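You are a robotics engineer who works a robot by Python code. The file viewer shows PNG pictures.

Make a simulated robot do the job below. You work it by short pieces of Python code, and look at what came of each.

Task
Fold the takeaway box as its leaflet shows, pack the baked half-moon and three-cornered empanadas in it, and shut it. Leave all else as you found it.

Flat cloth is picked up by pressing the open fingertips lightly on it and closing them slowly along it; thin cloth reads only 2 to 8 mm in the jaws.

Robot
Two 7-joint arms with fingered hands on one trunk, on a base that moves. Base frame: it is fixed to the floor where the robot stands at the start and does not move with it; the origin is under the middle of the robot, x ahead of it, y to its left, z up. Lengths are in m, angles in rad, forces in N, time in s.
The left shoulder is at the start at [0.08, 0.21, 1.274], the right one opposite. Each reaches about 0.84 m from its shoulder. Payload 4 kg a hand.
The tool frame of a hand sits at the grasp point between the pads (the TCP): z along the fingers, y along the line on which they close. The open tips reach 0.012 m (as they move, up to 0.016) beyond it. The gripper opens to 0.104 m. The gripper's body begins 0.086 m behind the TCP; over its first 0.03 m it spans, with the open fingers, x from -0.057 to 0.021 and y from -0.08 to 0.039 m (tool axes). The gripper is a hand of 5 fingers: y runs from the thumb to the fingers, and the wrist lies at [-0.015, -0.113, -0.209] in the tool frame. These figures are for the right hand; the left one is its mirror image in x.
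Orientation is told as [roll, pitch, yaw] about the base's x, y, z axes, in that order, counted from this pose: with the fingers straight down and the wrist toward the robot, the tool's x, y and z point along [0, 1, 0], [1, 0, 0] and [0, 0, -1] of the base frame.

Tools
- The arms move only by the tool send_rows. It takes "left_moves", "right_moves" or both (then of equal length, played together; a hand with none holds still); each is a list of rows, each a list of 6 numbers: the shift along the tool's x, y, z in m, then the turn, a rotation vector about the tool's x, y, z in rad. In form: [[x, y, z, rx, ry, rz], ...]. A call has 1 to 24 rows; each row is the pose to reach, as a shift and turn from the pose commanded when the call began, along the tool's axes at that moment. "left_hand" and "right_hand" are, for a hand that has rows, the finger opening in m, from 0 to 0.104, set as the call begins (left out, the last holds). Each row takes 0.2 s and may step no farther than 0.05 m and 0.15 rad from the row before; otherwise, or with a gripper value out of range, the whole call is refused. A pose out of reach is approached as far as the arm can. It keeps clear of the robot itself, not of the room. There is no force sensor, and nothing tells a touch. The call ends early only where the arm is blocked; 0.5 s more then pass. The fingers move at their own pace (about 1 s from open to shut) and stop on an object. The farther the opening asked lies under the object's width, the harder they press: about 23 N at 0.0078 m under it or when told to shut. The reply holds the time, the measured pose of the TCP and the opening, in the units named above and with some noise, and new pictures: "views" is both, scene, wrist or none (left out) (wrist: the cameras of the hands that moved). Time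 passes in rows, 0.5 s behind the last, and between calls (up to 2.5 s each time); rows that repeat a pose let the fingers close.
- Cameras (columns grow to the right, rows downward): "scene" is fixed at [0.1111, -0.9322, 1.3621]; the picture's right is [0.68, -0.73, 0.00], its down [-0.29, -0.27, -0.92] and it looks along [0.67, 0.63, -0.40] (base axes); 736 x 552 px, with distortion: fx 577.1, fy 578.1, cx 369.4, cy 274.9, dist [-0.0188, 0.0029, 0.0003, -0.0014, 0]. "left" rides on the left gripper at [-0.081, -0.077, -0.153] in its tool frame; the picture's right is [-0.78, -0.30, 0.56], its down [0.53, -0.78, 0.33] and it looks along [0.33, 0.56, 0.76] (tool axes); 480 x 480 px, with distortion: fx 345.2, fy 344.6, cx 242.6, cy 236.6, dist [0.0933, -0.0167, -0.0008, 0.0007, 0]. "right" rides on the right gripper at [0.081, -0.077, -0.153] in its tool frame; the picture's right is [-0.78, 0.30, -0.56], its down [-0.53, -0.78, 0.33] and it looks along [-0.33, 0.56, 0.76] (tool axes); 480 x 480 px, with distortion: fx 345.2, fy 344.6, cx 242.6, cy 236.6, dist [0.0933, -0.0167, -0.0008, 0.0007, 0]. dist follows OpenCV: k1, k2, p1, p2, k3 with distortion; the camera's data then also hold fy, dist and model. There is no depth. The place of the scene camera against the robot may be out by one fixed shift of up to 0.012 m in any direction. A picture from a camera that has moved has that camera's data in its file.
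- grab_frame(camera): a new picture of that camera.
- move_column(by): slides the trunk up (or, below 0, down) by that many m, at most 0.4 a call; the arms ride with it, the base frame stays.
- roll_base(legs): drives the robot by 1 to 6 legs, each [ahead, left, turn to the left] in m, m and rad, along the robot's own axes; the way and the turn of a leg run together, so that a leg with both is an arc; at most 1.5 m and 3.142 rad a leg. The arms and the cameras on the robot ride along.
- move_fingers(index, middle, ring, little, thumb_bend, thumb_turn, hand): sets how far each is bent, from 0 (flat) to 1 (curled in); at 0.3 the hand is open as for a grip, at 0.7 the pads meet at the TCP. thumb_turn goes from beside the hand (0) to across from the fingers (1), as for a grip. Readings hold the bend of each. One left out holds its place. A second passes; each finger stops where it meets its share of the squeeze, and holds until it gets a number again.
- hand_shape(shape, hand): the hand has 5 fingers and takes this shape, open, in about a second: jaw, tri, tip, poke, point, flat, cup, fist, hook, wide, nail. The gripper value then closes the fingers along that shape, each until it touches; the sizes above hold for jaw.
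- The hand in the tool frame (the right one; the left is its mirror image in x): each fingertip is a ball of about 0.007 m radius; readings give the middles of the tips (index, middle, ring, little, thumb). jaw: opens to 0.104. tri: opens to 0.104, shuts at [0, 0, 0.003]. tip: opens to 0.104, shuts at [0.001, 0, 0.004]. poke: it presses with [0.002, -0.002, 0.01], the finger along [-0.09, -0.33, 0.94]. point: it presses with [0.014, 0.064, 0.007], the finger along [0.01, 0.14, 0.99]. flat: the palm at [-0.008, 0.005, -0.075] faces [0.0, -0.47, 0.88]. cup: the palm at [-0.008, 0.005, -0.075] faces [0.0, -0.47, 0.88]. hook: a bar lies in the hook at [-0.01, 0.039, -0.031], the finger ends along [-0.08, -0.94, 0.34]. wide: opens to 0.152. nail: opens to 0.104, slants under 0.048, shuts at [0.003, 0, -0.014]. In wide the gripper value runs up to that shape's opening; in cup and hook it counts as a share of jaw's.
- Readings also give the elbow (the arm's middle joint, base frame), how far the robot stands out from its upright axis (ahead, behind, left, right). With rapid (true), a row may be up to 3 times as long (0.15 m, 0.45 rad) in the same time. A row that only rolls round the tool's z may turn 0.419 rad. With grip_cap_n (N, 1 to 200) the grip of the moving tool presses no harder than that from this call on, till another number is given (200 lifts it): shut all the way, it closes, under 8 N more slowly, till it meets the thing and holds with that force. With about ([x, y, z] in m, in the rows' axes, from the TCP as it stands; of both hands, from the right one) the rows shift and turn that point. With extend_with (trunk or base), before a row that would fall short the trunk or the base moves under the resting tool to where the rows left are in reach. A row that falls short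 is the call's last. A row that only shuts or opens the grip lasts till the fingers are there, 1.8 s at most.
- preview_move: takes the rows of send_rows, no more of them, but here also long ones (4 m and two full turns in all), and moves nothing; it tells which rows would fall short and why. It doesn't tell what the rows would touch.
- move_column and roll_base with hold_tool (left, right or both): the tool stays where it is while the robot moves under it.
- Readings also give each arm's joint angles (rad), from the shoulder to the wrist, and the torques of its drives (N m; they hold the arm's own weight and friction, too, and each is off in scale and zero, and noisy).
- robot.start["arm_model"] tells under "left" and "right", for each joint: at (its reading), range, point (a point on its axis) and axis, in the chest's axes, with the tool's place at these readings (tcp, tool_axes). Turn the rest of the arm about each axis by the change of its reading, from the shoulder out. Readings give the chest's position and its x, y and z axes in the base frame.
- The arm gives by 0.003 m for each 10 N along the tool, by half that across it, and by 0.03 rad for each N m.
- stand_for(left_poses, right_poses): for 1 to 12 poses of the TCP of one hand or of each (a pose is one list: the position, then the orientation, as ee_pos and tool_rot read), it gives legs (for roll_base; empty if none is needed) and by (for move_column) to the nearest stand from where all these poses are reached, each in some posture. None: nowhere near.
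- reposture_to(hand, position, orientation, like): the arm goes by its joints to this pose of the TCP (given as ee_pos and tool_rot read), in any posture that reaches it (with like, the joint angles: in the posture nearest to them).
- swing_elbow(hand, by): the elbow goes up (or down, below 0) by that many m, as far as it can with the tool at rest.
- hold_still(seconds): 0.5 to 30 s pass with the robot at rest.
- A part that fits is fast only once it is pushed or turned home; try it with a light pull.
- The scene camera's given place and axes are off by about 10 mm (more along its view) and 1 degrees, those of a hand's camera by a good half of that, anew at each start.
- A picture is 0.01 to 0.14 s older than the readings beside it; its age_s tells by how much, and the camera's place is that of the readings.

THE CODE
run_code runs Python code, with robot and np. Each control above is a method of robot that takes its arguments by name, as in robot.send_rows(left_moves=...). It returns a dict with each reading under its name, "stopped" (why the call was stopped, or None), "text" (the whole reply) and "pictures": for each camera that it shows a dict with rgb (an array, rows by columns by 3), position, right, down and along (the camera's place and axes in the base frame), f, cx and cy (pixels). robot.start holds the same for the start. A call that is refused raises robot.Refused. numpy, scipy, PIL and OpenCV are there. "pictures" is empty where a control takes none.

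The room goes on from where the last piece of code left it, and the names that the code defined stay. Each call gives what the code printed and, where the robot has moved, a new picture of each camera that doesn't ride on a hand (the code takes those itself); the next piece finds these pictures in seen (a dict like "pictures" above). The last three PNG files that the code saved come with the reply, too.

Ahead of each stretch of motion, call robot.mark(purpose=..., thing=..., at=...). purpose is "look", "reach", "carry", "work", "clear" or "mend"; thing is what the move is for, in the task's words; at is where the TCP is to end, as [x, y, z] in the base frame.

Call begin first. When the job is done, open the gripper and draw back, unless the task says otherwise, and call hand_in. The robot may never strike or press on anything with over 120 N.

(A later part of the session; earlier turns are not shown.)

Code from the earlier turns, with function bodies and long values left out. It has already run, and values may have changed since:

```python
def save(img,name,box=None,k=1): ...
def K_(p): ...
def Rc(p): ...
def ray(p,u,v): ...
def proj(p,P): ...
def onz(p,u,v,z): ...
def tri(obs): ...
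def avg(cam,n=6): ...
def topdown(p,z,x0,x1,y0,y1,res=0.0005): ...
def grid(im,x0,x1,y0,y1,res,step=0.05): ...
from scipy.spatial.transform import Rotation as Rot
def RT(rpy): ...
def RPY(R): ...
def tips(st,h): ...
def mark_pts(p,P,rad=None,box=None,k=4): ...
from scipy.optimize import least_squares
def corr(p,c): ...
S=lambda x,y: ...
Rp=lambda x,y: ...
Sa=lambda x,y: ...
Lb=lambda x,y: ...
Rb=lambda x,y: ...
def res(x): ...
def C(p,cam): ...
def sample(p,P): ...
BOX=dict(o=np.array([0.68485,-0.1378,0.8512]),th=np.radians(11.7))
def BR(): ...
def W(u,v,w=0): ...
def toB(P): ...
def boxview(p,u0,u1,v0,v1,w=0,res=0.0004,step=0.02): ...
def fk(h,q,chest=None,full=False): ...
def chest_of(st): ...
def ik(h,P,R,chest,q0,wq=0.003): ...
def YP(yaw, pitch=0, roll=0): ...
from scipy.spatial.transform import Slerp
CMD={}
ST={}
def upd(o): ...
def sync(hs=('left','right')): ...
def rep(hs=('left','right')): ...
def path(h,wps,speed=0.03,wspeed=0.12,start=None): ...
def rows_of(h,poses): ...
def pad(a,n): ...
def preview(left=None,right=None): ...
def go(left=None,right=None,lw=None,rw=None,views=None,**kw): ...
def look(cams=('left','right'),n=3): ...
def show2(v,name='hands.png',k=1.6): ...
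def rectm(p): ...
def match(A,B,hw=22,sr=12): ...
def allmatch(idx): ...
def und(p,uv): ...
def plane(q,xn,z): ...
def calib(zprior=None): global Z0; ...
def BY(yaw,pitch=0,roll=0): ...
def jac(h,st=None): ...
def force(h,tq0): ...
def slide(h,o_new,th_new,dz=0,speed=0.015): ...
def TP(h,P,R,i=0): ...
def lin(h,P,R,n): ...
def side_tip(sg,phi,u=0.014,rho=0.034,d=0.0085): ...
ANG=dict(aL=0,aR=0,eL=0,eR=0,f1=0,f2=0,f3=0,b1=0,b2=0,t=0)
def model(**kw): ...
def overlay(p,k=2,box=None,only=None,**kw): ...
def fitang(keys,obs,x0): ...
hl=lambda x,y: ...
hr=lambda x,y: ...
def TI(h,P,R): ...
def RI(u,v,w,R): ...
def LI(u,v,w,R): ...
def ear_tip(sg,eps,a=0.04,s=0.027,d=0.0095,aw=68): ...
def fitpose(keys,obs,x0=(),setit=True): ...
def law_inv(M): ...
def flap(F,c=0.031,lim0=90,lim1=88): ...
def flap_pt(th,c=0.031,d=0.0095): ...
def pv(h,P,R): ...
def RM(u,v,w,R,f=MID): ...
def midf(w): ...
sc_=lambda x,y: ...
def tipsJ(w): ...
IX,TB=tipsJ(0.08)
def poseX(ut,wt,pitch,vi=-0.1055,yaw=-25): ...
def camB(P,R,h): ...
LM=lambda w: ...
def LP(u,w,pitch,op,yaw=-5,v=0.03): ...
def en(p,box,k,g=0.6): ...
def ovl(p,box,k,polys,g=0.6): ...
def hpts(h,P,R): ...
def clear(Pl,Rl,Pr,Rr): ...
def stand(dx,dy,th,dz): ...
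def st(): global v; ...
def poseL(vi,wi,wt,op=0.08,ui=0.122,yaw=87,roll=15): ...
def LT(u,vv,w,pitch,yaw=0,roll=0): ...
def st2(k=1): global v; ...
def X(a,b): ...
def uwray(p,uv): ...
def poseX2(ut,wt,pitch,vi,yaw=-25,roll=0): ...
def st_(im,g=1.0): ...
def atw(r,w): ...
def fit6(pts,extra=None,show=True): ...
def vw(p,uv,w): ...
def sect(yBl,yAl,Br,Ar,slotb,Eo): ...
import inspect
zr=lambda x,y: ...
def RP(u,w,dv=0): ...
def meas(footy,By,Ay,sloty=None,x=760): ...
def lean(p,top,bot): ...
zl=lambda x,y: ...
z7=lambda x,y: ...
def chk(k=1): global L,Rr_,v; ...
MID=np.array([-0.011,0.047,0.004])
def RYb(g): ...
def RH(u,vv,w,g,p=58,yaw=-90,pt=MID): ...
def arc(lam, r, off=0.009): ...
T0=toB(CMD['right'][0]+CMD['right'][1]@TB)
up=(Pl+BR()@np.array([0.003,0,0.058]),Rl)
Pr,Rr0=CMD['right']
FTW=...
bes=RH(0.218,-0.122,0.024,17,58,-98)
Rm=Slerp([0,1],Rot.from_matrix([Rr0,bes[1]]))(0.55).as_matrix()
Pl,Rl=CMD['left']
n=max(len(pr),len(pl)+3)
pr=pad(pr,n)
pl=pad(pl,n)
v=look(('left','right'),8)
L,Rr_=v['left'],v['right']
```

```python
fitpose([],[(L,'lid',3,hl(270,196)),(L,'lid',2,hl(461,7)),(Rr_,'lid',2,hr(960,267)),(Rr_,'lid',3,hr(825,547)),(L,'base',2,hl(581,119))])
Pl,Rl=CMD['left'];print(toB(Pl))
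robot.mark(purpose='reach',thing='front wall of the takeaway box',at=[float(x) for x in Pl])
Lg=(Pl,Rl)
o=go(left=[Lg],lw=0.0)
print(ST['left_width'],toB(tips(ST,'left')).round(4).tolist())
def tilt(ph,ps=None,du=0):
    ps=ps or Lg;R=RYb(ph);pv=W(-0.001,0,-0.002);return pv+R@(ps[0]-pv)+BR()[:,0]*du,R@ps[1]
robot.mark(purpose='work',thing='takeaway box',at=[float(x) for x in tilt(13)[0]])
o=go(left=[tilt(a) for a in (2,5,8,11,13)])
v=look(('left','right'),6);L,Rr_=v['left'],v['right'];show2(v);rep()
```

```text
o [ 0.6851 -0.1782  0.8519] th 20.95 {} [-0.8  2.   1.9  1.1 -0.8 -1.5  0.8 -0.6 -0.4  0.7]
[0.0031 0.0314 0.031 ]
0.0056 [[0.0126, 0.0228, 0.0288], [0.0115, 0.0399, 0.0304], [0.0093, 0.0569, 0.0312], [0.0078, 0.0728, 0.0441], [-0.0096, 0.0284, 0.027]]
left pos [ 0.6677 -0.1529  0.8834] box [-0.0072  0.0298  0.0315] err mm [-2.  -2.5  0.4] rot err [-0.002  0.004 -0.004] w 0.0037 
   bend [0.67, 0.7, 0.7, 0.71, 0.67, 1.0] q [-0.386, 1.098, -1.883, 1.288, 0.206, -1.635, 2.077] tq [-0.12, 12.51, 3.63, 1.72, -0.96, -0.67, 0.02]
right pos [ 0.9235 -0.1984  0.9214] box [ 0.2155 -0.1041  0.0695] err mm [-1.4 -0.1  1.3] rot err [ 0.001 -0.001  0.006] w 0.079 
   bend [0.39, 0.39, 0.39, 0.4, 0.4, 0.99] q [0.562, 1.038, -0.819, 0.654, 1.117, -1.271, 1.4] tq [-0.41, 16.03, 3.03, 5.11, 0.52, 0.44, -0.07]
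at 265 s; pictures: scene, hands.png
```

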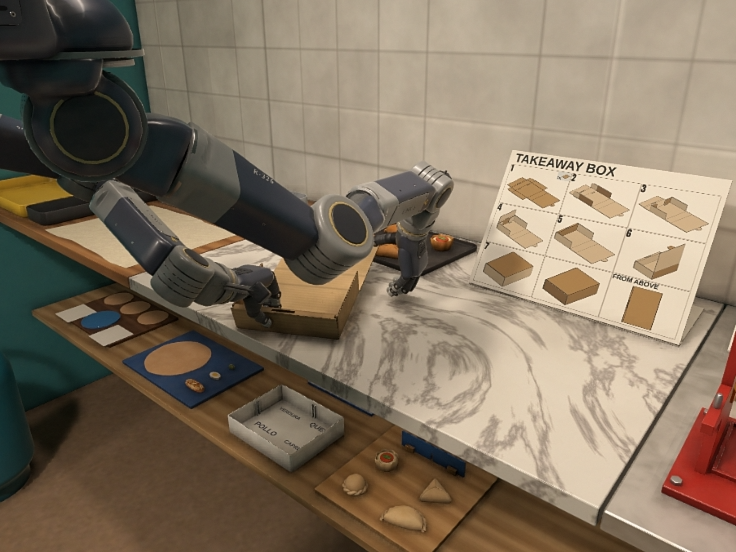

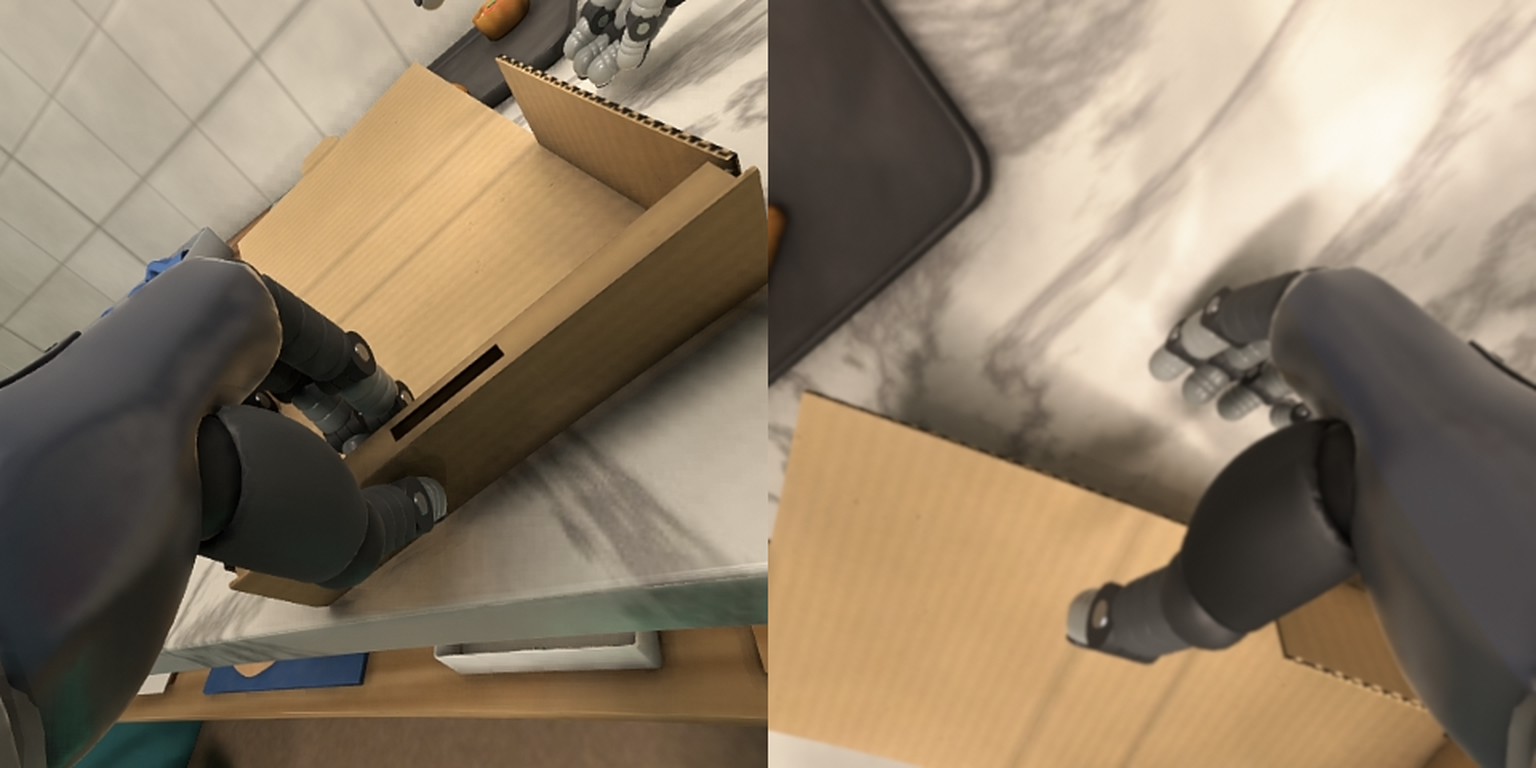

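```python
def fitB(obs,keys=(),x0=(),**fix):
    o0=BOX['o'].copy();Rb=BR()
    def pose(x): return o0+Rb@x[:3],Rb@Rot.from_euler('ZYX',np.radians(x[3:6])).as_matrix()
    def f(x):
        o_,R=pose(x);M=model(**{**fix,**dict(zip(keys,x[6:]))})
        return np.concatenate([proj(C(p,p['cam']),o_+R@M[n][i])[0]-np.array(uv) for p,n,i,uv in obs])
    so=least_squares(f,np.r_[np.zeros(6),x0],x_scale=np.r_[[.001]*3,np.ones(3+len(keys))]);x=so.x
    print('shift',x[:3].round(4),'yaw,pitch,roll',x[3:6].round(1),dict(zip(keys,x[6:].round(1))),so.fun.round(1));return pose(x)
print(ANG)
ANG.update(aL=88,aR=88,f1=87,f2=88,f3=90,b1=0,b2=0,t=0)
o6,R6=fitB([(L,'lid',2,hl(416,63)),(L,'base',2,hl(538,143)),(L,'wallR',2,hl(497,57)),(L,'front',2,hl(755,168)),(L,'front',3,hl(230,587)),(L,'front',0,hl(330,605)),(Rr_,'lid',2,hr(804,390)),(Rr_,'wallR',2,hr(1284,655))],['b1'],[0])
for s in (0.1435,0.2,0.24,0.333): print(s,toB(o6+R6@np.array([s,-0.098,0])).round(4))
```

```text
{'aL': np.float64(91.58370824728563), 'aR': np.float64(90.8873564450564), 'eL': 91, 'eR': 90, 'f1': np.float64(88.55306986797189), 'f2': np.float64(47.22466311359407), 'f3': 90, 'b1': 0, 'b2': 0, 't': 0}
shift [ 0.0003  0.0002 -0.0004] yaw,pitch,roll [  8.  -12.1  -0.5] {'b1': np.float64(-0.7)} [ 0.4  0.7  0.9  0.4  0.9 -0.7 -0.4 -0.   1.4 -0.9 -1.5  2.1 -1.  -0.4 -0.   0.6]
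0.1435 [ 0.1527 -0.0773  0.0305]
0.2 [ 0.2074 -0.0696  0.0423]
0.24 [ 0.2461 -0.0642  0.0507]
0.333 [ 0.3362 -0.0515  0.0702]
at 265 s; pictures: none, as the robot has not moved
```

```python
Pl,Rl=CMD['left'];pv=W(0,0.0,0)
def yawed(a): R=Rot.from_euler('z',np.radians(a)).as_matrix();return pv+R@(Pl-pv),R@Rl
und=RH(0.218,-0.080,0.023,17,60,-96)
pr=path('right',[und+(0.009,)]);n=len(pr)
pl=[yawed(-8.5*(i+1)/n) for i in range(n)]
robot.mark(purpose='reach',thing='lid of the takeaway box',at=[float(x) for x in und[0]])
o=go(left=pl,right=pr)
v=look(('left','right'),6);L,Rr_=v['left'],v['right'];show2(v);rep()
print('L',toB(tips(ST,'left')).round(4).tolist());print('R',toB(tips(ST,'right')).round(4).tolist())
```

```text
left pos [ 0.6717 -0.1498  0.8852] box [-0.0023  0.0313  0.0333] err mm [-2.3 -1.3  2.2] rot err [-0.004  0.004 -0.   ] w 0.0021 
   bend [0.67, 0.7, 0.71, 0.71, 0.67, 1.0] q [-0.284, 1.121, -1.957, 1.386, 0.145, -1.52, 2.037] tq [-0.79, 12.37, 4.16, 1.5, -1.21, -0.19, -0.06]
right pos [ 0.9094 -0.1563  0.9205] box [ 0.2173 -0.0598  0.0686] err mm [-1.1  1.1  1. ] rot err [ 0.001 -0.004  0.008] w 0.079 
   bend [0.39, 0.39, 0.39, 0.4, 0.4, 0.99] q [0.513, 1.009, -0.81, 0.696, 1.117, -1.274, 1.41] tq [-1.17, 15.89, 3.48, 5.28, 0.9, 0.31, -0.08]
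L [[0.006, 0.0198, 0.032], [0.0078, 0.0405, 0.0335], [0.007, 0.0585, 0.0349], [0.005, 0.0714, 0.0462], [-0.0131, 0.0313, 0.025]]
R [[0.2334, -0.0801, 0.0291], [0.2175, -0.0785, 0.0241], [0.2022, -0.0816, 0.0195], [0.1841, -0.0917, 0.0234], [0.2081, -0.0337, 0.1084]]
at 266 s; pictures: scene, hands.png
```

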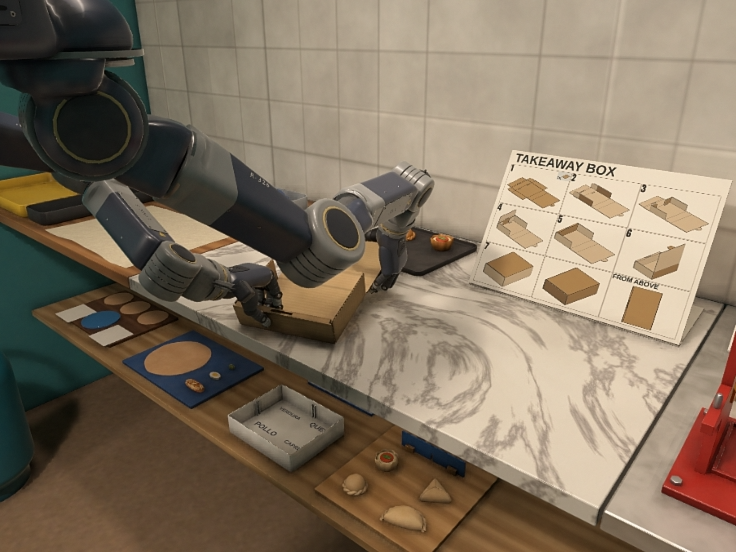

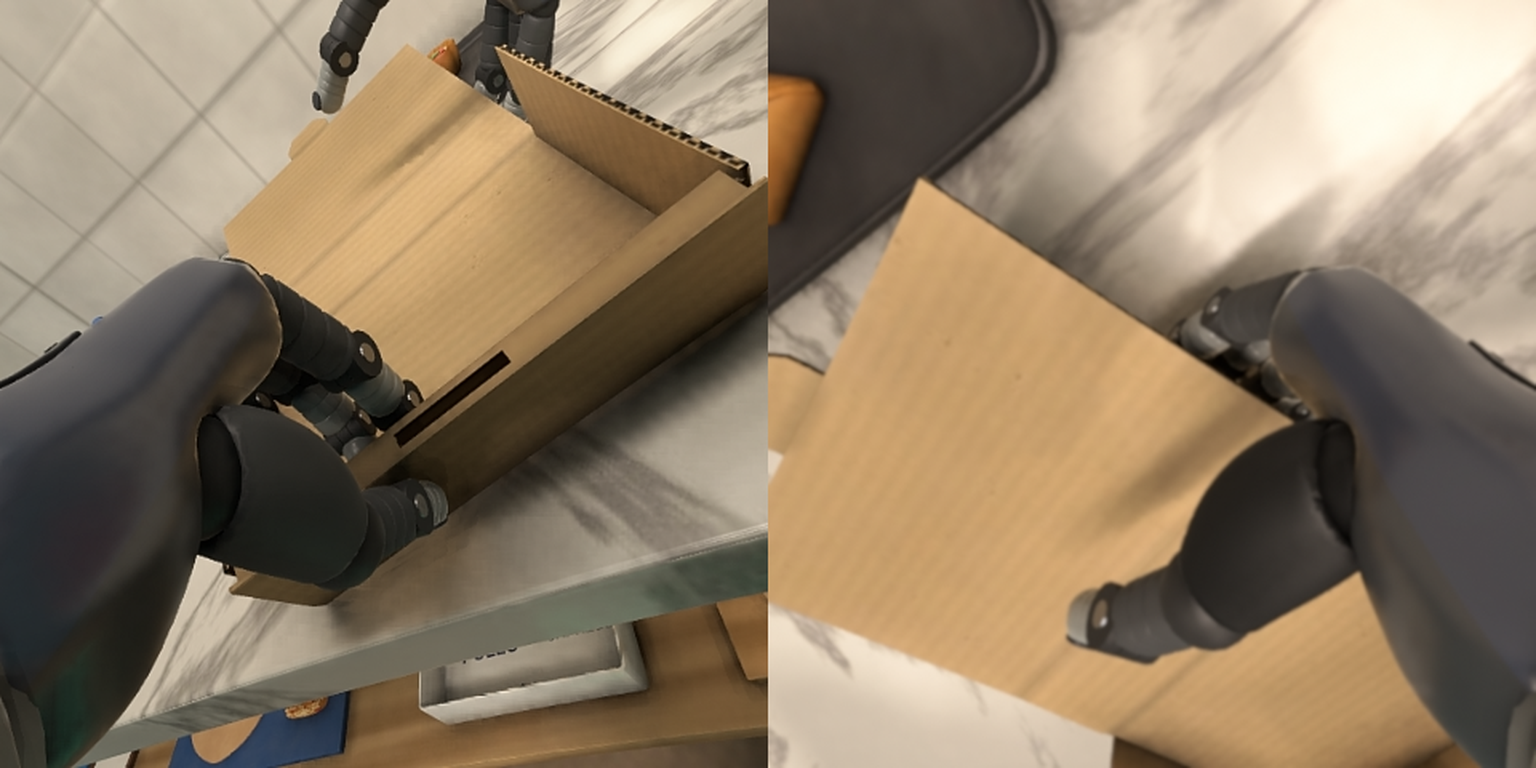

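```python
o6,R6=fitB([(L,'lid',2,hl(408,44)),(L,'base',2,hl(535,135)),(L,'wallR',2,hl(497,47)),(L,'lid',3,hl(223,228)),(L,'front',3,hl(229,590)),(L,'front',0,hl(330,605)),(Rr_,'lid',2,hr(919,177)),(Rr_,'base',3,hr(1113,737))],['b1','f1'],[0,85])
for s in (0.1435,0.2,0.24,0.333): print(s,toB(o6+R6@np.array([s,-0.098,0])).round(4))
save(st_(en(L,(180,180,330,330),7,0.5)),'c.png')
```

```text
shift [-0.0012  0.0002 -0.0019] yaw,pitch,roll [ -0.9 -15.6   0.2] {'b1': np.float64(-1.6), 'f1': np.float64(89.0)} [-0.2  0.3  0.8  0.   1.2 -1.7 -0.   1.   1.7 -0.3 -3.   2.9 -0.9 -0.5 -1.  -0.9]
0.1435 [ 0.1355 -0.1     0.0364]
0.2 [ 0.19   -0.1008  0.0516]
0.24 [ 0.2285 -0.1014  0.0623]
0.333 [ 0.3181 -0.1029  0.0873]
at 266 s; pictures: c.png
```

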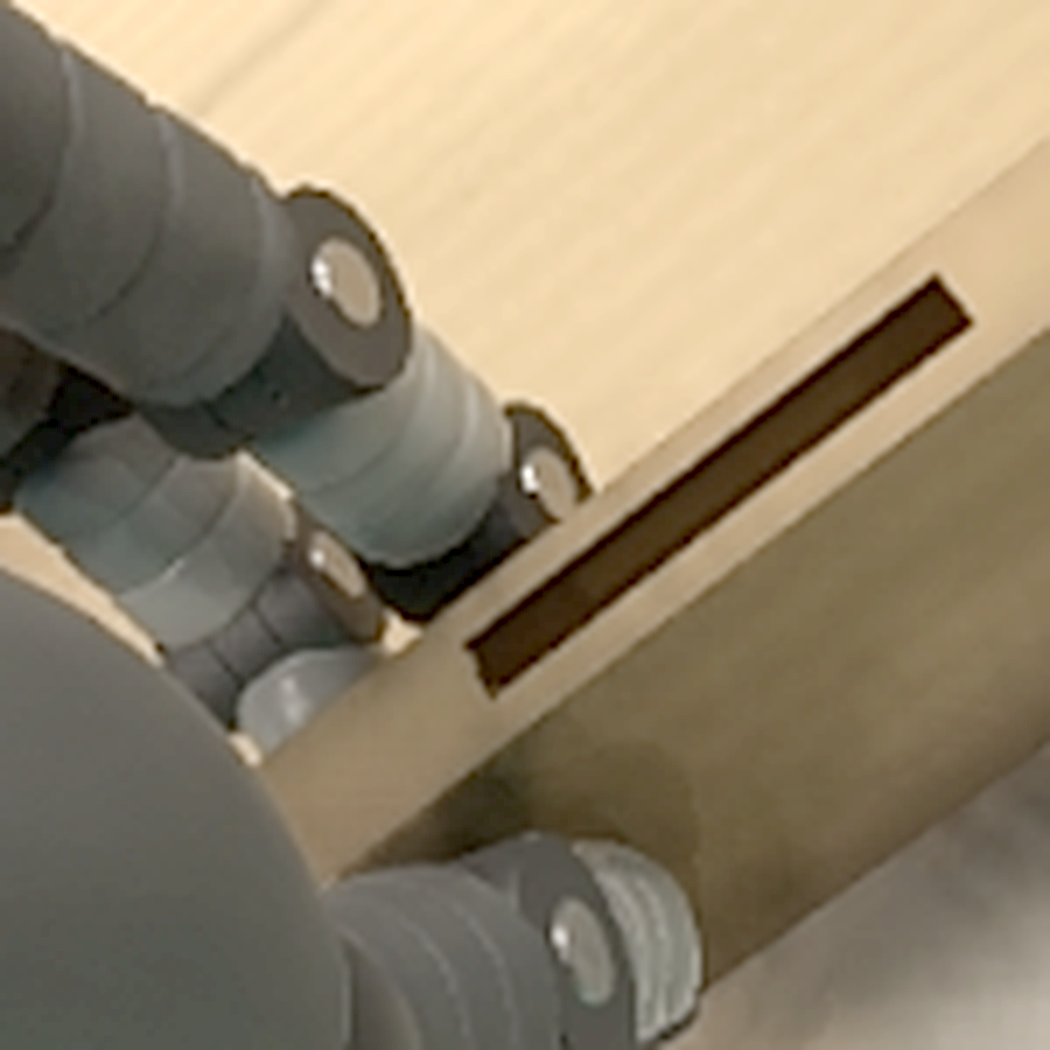

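```python
Lt=CMD['left']
robot.mark(purpose='work',thing='takeaway box',at=[float(x) for x in tilt(-7,Lt)[0]])
o=go(left=[tilt(a,Lt) for a in (-3.5,-7)])
pin=(W(0.039,0.029,0.006),BY(-5,3))
tql=None
robot.mark(purpose='work',thing='floor of the takeaway box',at=[float(x) for x in pin[0]])
pl=[CMD['left']]+path('left',[(W(0.037,0.029,0.034),BY(-6,-6),0.012),pin+(0.007,)])
o=go(left=pl,lw=0.10)
v=look(('left','right'),6);L,Rr_=v['left'],v['right'];show2(v);rep()
print('L',toB(tips(ST,'left')).round(4).tolist());print('R',toB(tips(ST,'right')).round(4).tolist())
```

```text
left pos [ 0.7111 -0.1391  0.867 ] box [0.0383 0.0272 0.0151] err mm [-0.  -1.9  9.1] rot err [-0.002 -0.02  -0.   ] w 0.0966 
   bend [0.33, 0.32, 0.32, 0.35, 0.33, 0.97] q [-0.234, 1.169, -1.724, 1.131, 0.614, -1.25, 1.646] tq [-1.02, 8.49, 2.29, 0.28, 0.4, 0.36, -0.01]
right pos [ 0.9081 -0.1563  0.9218] box [ 0.2161 -0.0593  0.0699] err mm [-2.4  1.1  2.3] rot err [ 0.001 -0.005  0.007] w 0.0793 
   bend [0.39, 0.39, 0.39, 0.42, 0.4, 0.99] q [0.51, 1.009, -0.808, 0.689, 1.119, -1.271, 1.407] tq [-0.9, 15.91, 3.34, 5.09, 0.68, 0.52, -0.12]
L [[0.0903, 0.0171, 0.0087], [0.096, 0.0345, 0.0099], [0.0981, 0.0496, 0.0124], [0.0944, 0.0644, 0.0297], [-0.0191, 0.0325, 0.0163]]
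R [[0.2322, -0.0797, 0.0305], [0.2164, -0.0781, 0.0255], [0.2011, -0.0811, 0.0208], [0.183, -0.0895, 0.0257], [0.2068, -0.0333, 0.1097]]
at 270 s; pictures: scene, hands.png
```

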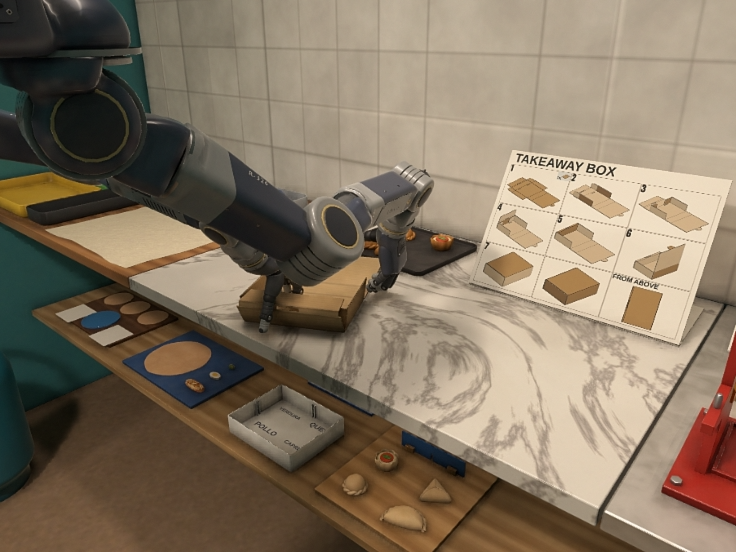

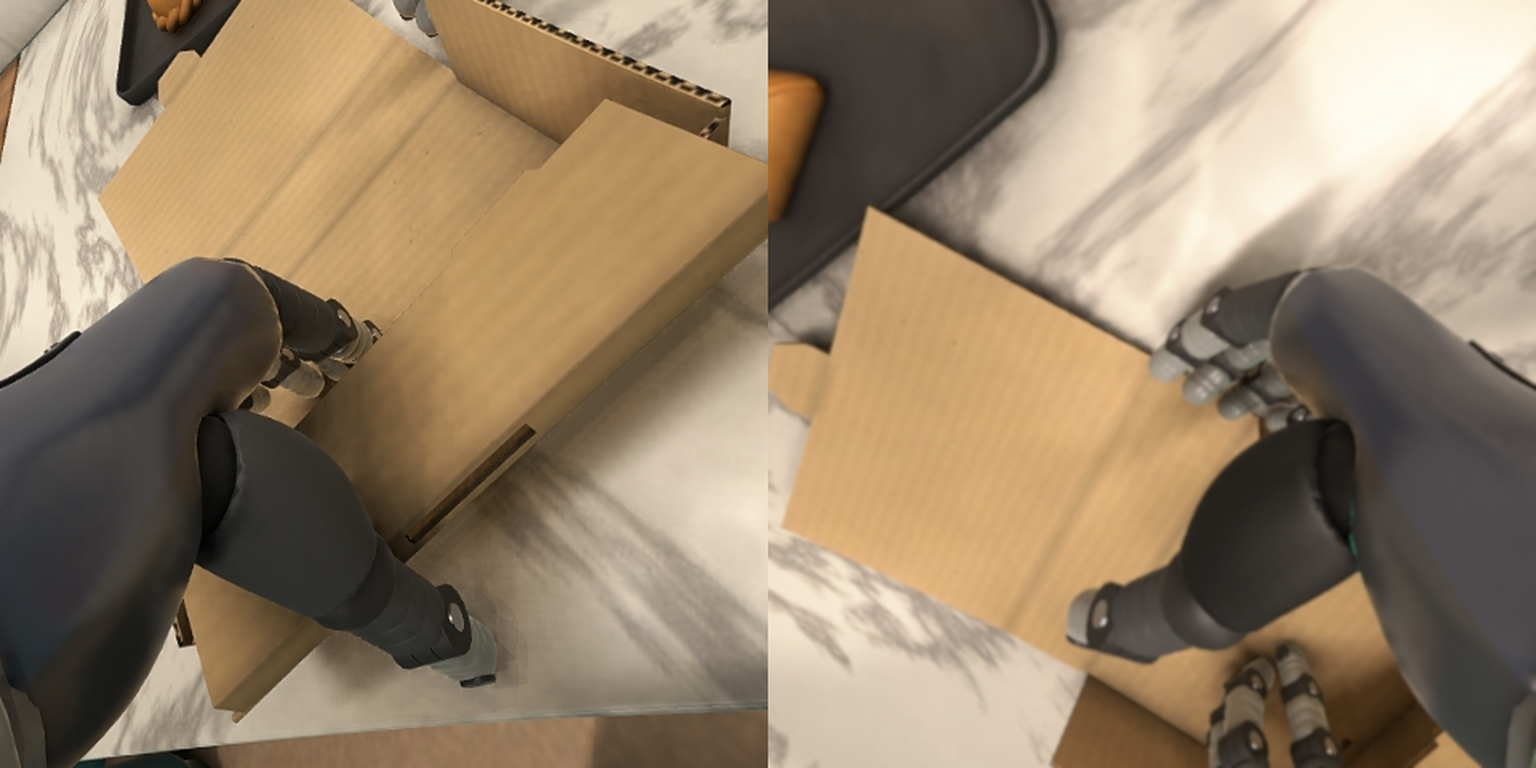

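```python
v=look(('left','right','scene'),8);L,Rr_,S=v['left'],v['right'],v['scene']
save(en(S,(200,220,440,370),5,0.7),'c.png')
save(en(L,(0,0,480,480),3,0.7),'d.png')
save(en(Rr_,(160,330,480,480),4,0.6),'e.png')
```

```text
at 270 s; pictures: c.png, d.png, e.png
```

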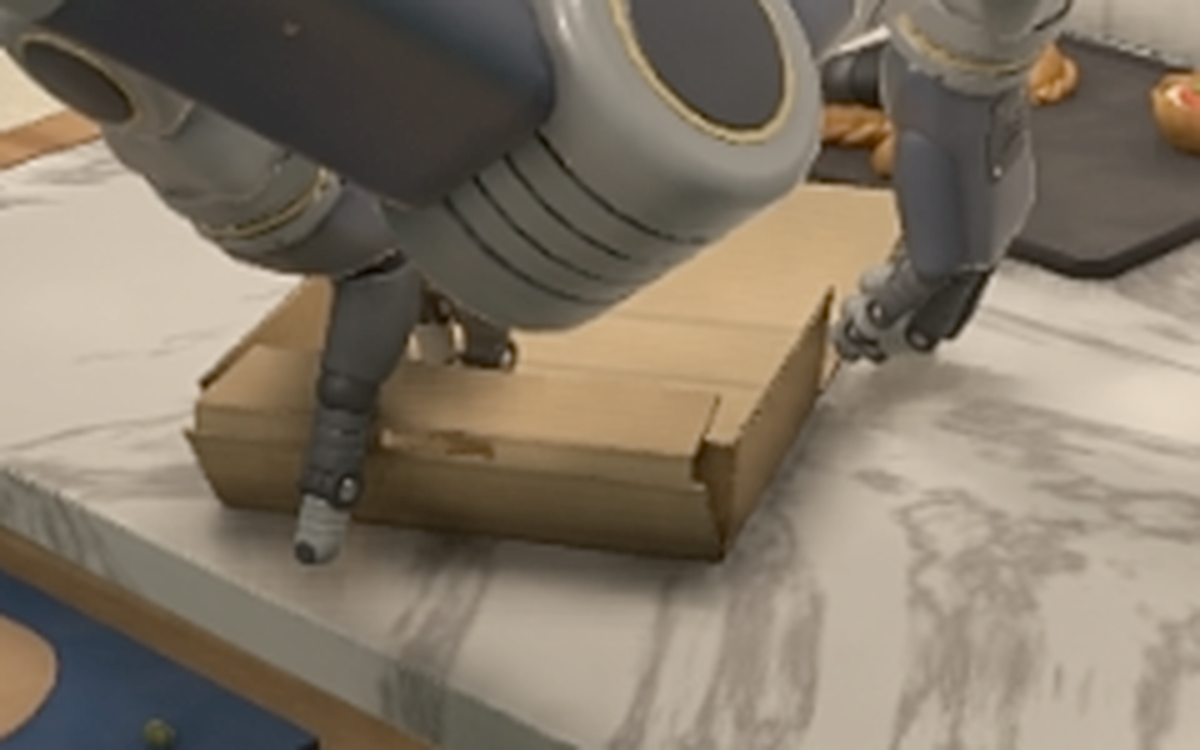

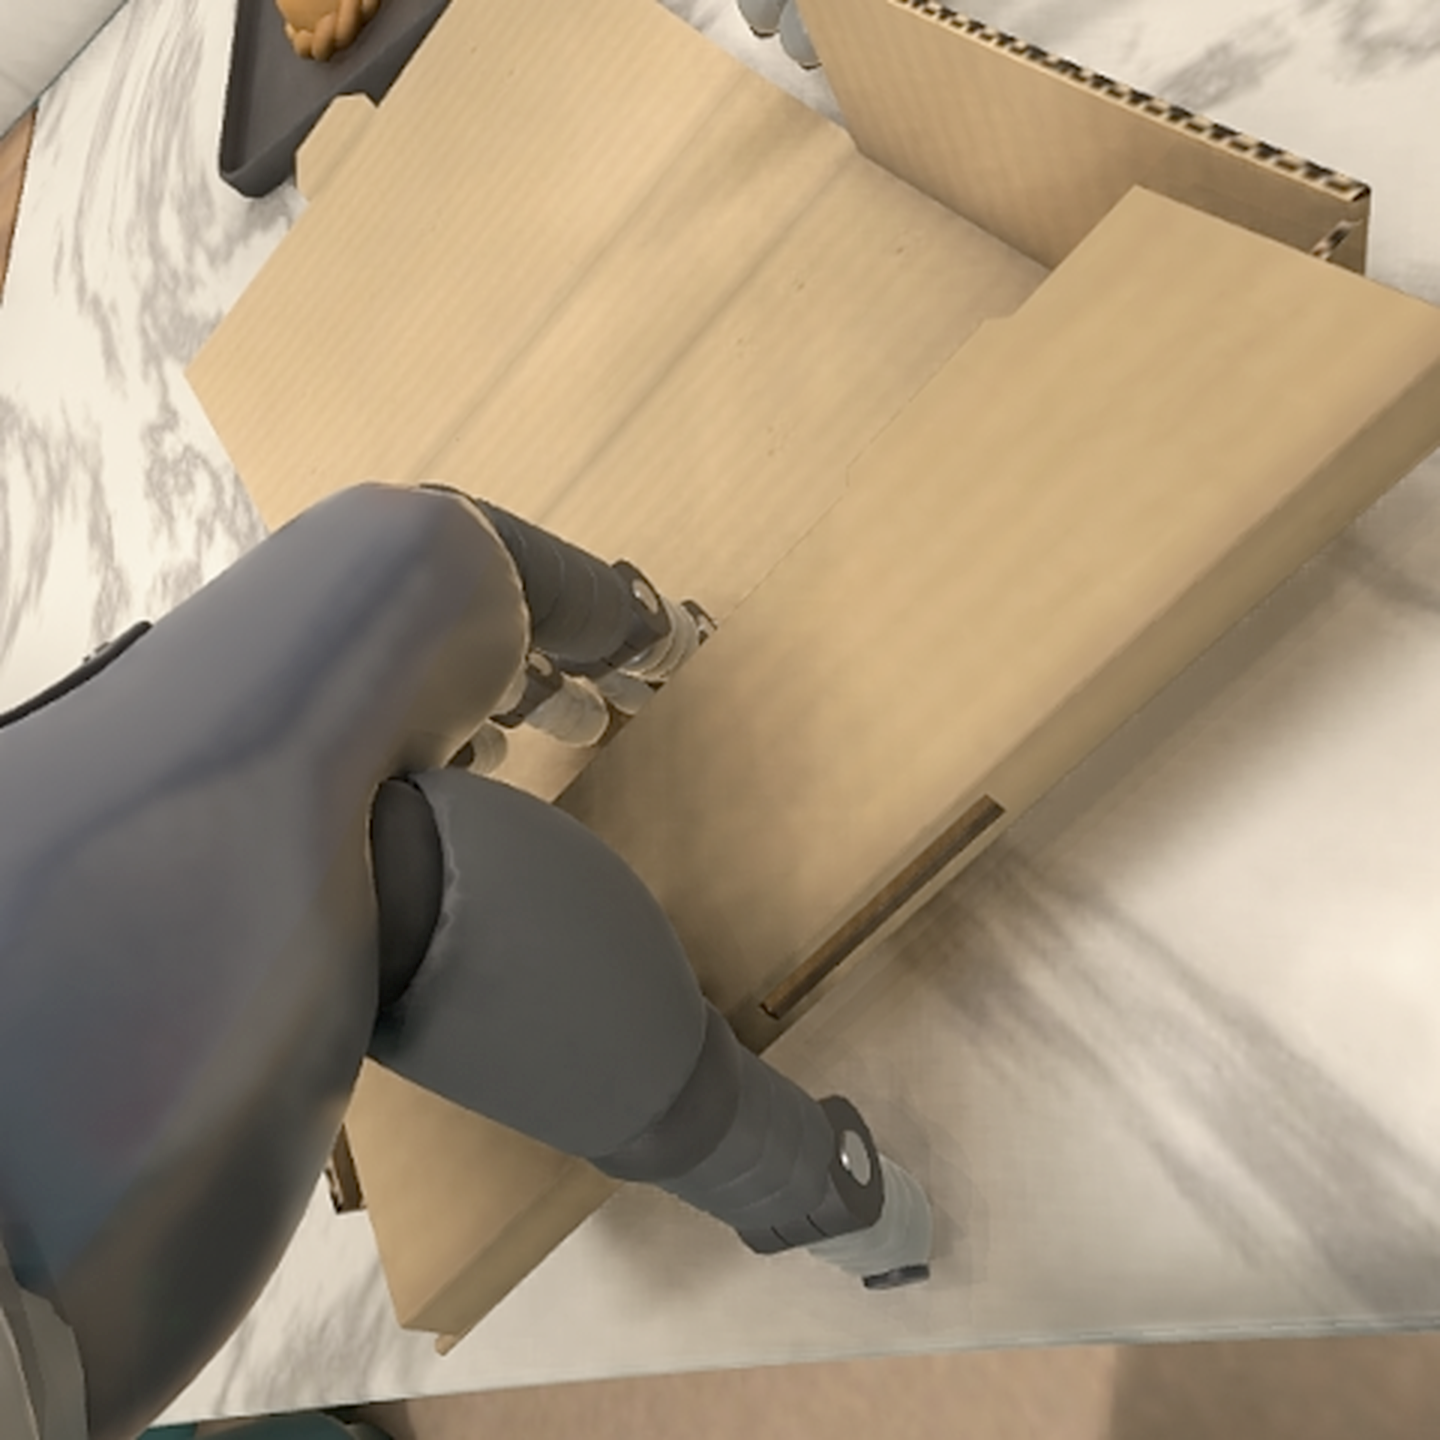

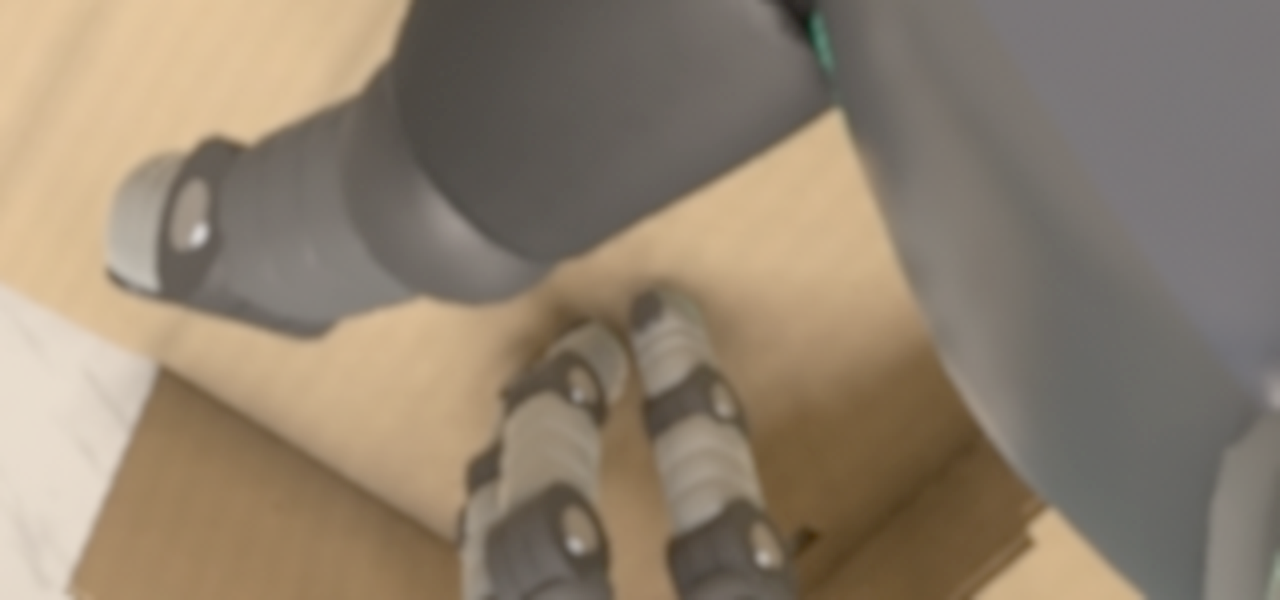

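```python
l3=lambda x,y:(x/3-.5,y/3-.5);s5=lambda x,y:(200+x/5-.5,220+y/5-.5)
obs=[(L,'lid',3,l3(186,375)),(L,'base',2,l3(858,152)),(L,'wallR',1,l3(1362,197)),(L,'inner',2,l3(1137,184)),(L,'front',3,l3(443,1355)),(L,'inner',0,l3(403,1325)),(L,'wallL',1,l3(340,1212)),
(Rr_,'lid',2,hr(868,206)),(Rr_,'lid',3,hr(783,525)),(Rr_,'base',3,hr(1087,674)),(Rr_,'wallL',2,hr(1053,765)),
(S,'front',0,s5(225,503)),(S,'front',1,s5(722,560)),(S,'front',2,s5(705,487)),(S,'front',3,s5(186,432)),(S,'inner',2,s5(718,396)),(S,'inner',3,s5(253,344)),(S,'wallR',1,s5(735,445)),(S,'wallR',2,s5(832,287)),(S,'inner',1,s5(697,458)),(S,'inner',0,s5(197,402))]
fitpose(['aL','aR','f1','f2','f3','b1'],obs,[85,85,65,40,80,0])
save(np.hstack([overlay(L,1.6),overlay(Rr_,1.6)]),'c.png');save(overlay(S,5,(200,220,440,370)),'d.png')
M=model();print({k:M[k].round(3).tolist() for k in ('front','inner','earL','earR')})
print('L',toB(tips(ST,'left')).round(4).tolist());print('R',toB(tips(ST,'right')).round(4).tolist())
print('tab tip',[W(*p).round(3) for p in M['tab']],[W(*p).round(3) for p in M['lid']])
print('tray',onz(C(L,'left'),l3(250,196),0.85).round(3) if 1 else 0,onz(C(Rr_,'right'),hr(1020,100),0.85).round(3),onz(C(Rr_,'right'),hr(770,310),0.85).round(3))
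```

```text
o [ 0.7113 -0.1667  0.8519] th 29.25 {'aL': np.float64(83.3), 'aR': np.float64(81.9), 'f1': np.float64(61.2), 'f2': np.float64(50.1), 'f3': np.float64(67.4), 'b1': np.float64(3.9)} [ 0.4  1.7 -0.7  1.   0.7  0.7  1.4 -0.5 -1.5  0.6  1.2 -0.8  0.9  0.6 -0.5  0.1 -0.3  0.7 -0.8 -2.3 -1.9 -1.2 -0.8 -0.   0.   0.1 -0.7 -0.8 -0.7 -1.1  1.7
 -0.2 -0.3  0.5  0.3 -1.7 -0.4 -0.5 -1.5 -0.7  0.1 -0. ]
{'front': [[0.0, 0.098, 0.0], [0.0, -0.098, 0.0], [-0.024, -0.098, 0.043], [-0.024, 0.098, 0.043]], 'inner': [[-0.02, 0.092, 0.052], [-0.02, -0.092, 0.052], [0.027, -0.092, 0.053], [0.027, 0.092, 0.053]], 'earL': [[0.002, 0.096, 0.003], [0.002, 0.101, 0.046], [0.003, 0.063, 0.051], [0.004, 0.042, 0.043], [0.004, 0.038, 0.01]], 'earR': [[0.002, -0.096, 0.003], [0.002, -0.103, 0.046], [0.002, -0.064, 0.052], [0.002, -0.043, 0.044], [0.002, -0.038, 0.011]]}
L [[0.0633, 0.0066, 0.0087], [0.0715, 0.0231, 0.0099], [0.0758, 0.0377, 0.0124], [0.0742, 0.0529, 0.0297], [-0.0428, 0.0377, 0.0163]]
R [[0.1898, -0.1096, 0.0305], [0.1743, -0.1058, 0.0255], [0.1588, -0.1066, 0.0208], [0.1397, -0.1123, 0.0257], [0.1714, -0.06, 0.1097]]
tab tip [array([0.992, 0.014, 0.865]), array([ 1.012, -0.021,  0.865]), array([ 1.035, -0.008,  0.867]), array([1.016, 0.027, 0.867])] [array([0.833, 0.014, 0.855]), array([ 0.929, -0.157,  0.855]), array([ 1.05 , -0.089,  0.865]), array([0.954, 0.082, 0.865])]
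Traceback (most recent call last):
  File "code200", line 10, in <module>
    print('tray',onz(C(L,'left'),l3(250,196),0.85).round(3) if 1 else 0,onz(C(Rr_,'right'),hr(1020,100),0.85).round(3),onz(C(Rr_,'right'),hr(770,310),0.85).round(3))
                 ~~~^^^^^^^^^^^^^^^^^^^^^^^^^^^^^^
TypeError: onz() missing 1 required positional argument: 'z'
at 270 s; pictures: c.png, d.png
```

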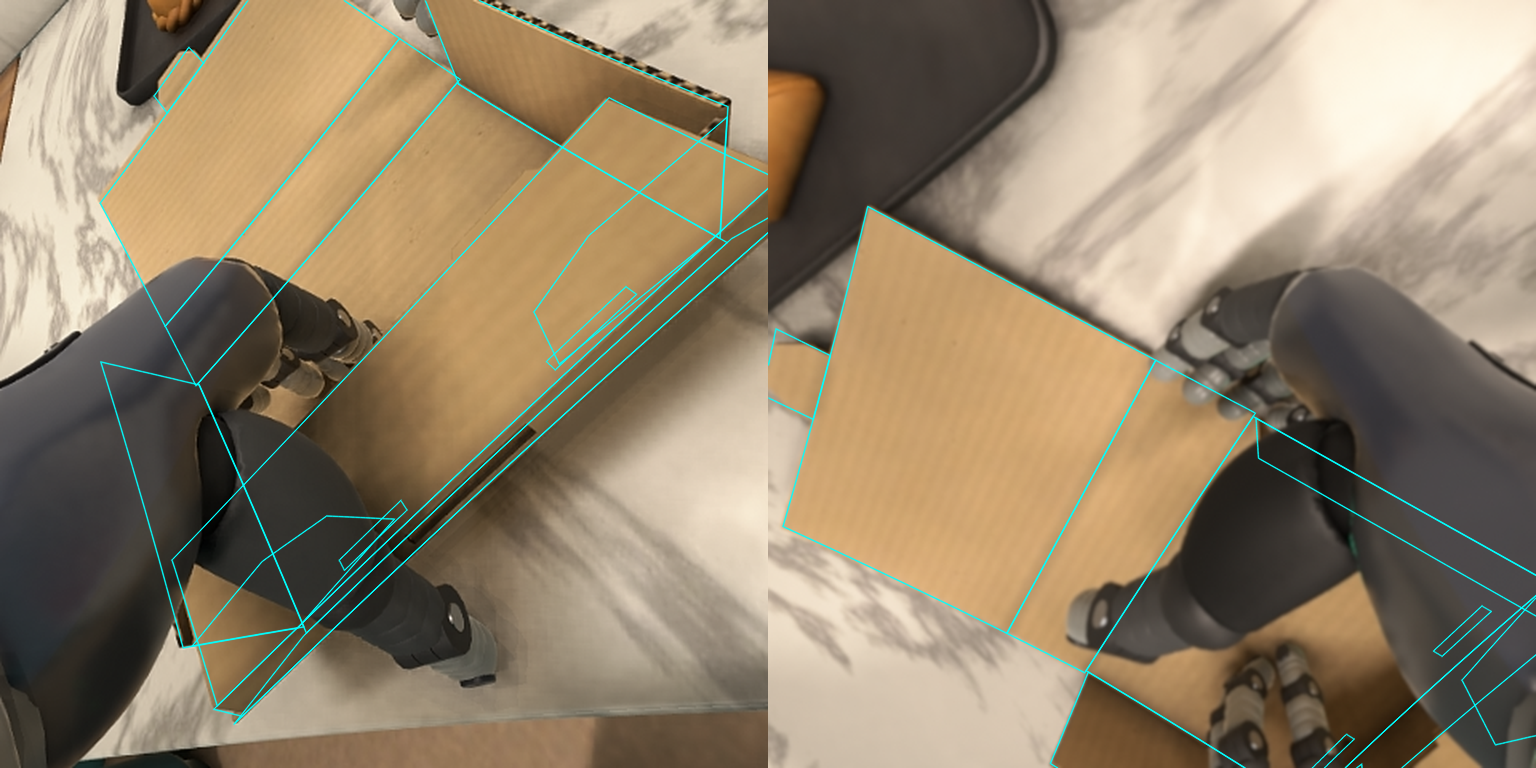

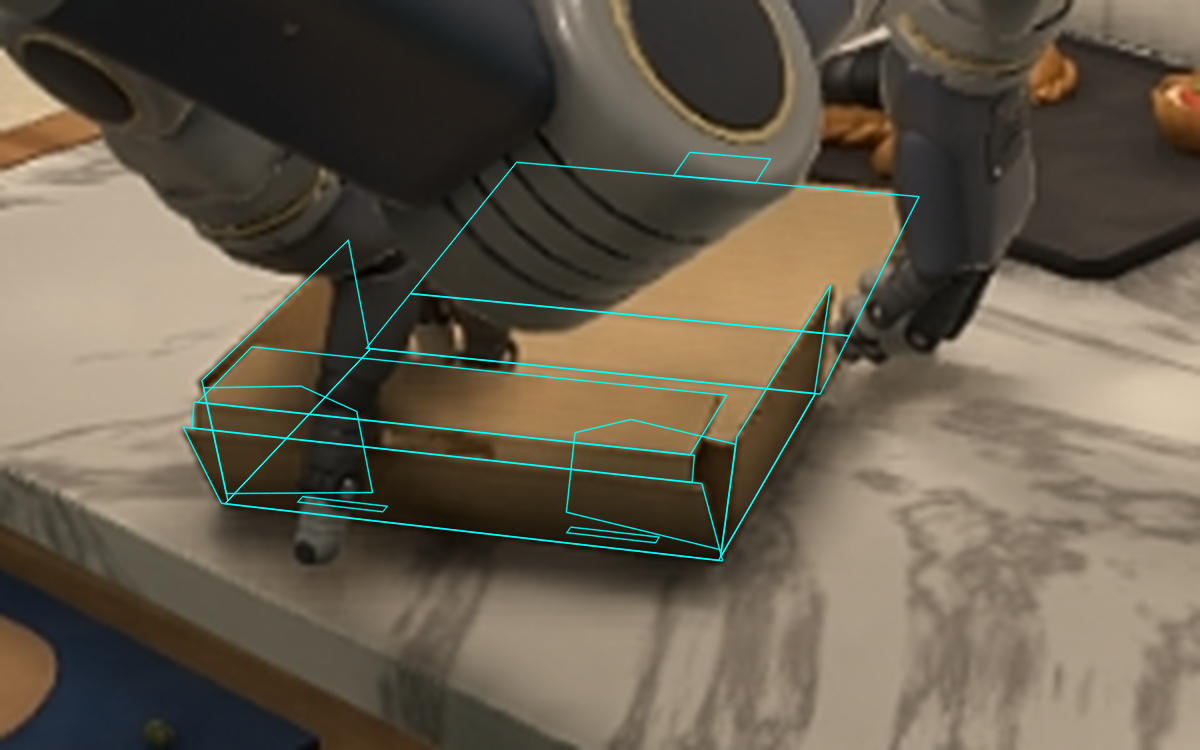

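```python
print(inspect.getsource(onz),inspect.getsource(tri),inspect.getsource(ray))
cl,cr,cs=C(L,'left'),C(Rr_,'right'),C(S,'scene')
def tr(*a):
    A=np.zeros((3,3));b=np.zeros(3);rs=[ray(c,*uv) for c,uv in a]
    for o_,d in rs: d=d/np.linalg.norm(d);Mx=np.eye(3)-np.outer(d,d);A+=Mx;b+=Mx@o_
    p=np.linalg.solve(A,b);return p,[round(float(np.linalg.norm(np.cross(p-o_,d/np.linalg.norm(d)))),4) for o_,d in rs]
p,e=tr((cl,l3(186,375)),(cr,hr(783,525)));print('lid far-left',p,toB(p),e)
for nm,c,uv in (('L tray corner',cl,l3(250,196)),('R rim a',cr,hr(1030,95)),('R rim b',cr,hr(770,312)),('R rim c',cr,hr(940,168))):
    print(nm,[np.round(onz(c,*uv,z),3) for z in (0.85,0.862)])
save(en(Rr_,(0,80,160,280),6,0.7),'c.png');save(en(L,(40,0,200,160),7,0.8),'d.png')
```

```text
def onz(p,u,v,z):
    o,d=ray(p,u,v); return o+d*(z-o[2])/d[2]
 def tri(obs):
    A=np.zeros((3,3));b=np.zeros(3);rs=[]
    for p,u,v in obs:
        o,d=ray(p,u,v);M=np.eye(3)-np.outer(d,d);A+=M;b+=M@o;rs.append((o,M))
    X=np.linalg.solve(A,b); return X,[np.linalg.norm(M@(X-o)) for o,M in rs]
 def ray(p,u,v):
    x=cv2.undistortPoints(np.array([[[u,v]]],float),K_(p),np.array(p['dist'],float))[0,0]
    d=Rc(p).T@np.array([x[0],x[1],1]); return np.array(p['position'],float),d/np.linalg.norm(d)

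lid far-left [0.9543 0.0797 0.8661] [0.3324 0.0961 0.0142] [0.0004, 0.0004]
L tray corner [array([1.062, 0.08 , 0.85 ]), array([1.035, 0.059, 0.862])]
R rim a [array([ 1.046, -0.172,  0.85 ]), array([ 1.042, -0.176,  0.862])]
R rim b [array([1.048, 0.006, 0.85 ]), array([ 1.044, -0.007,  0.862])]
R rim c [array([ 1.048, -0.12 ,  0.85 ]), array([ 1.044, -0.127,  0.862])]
at 270 s; pictures: c.png, d.png
```

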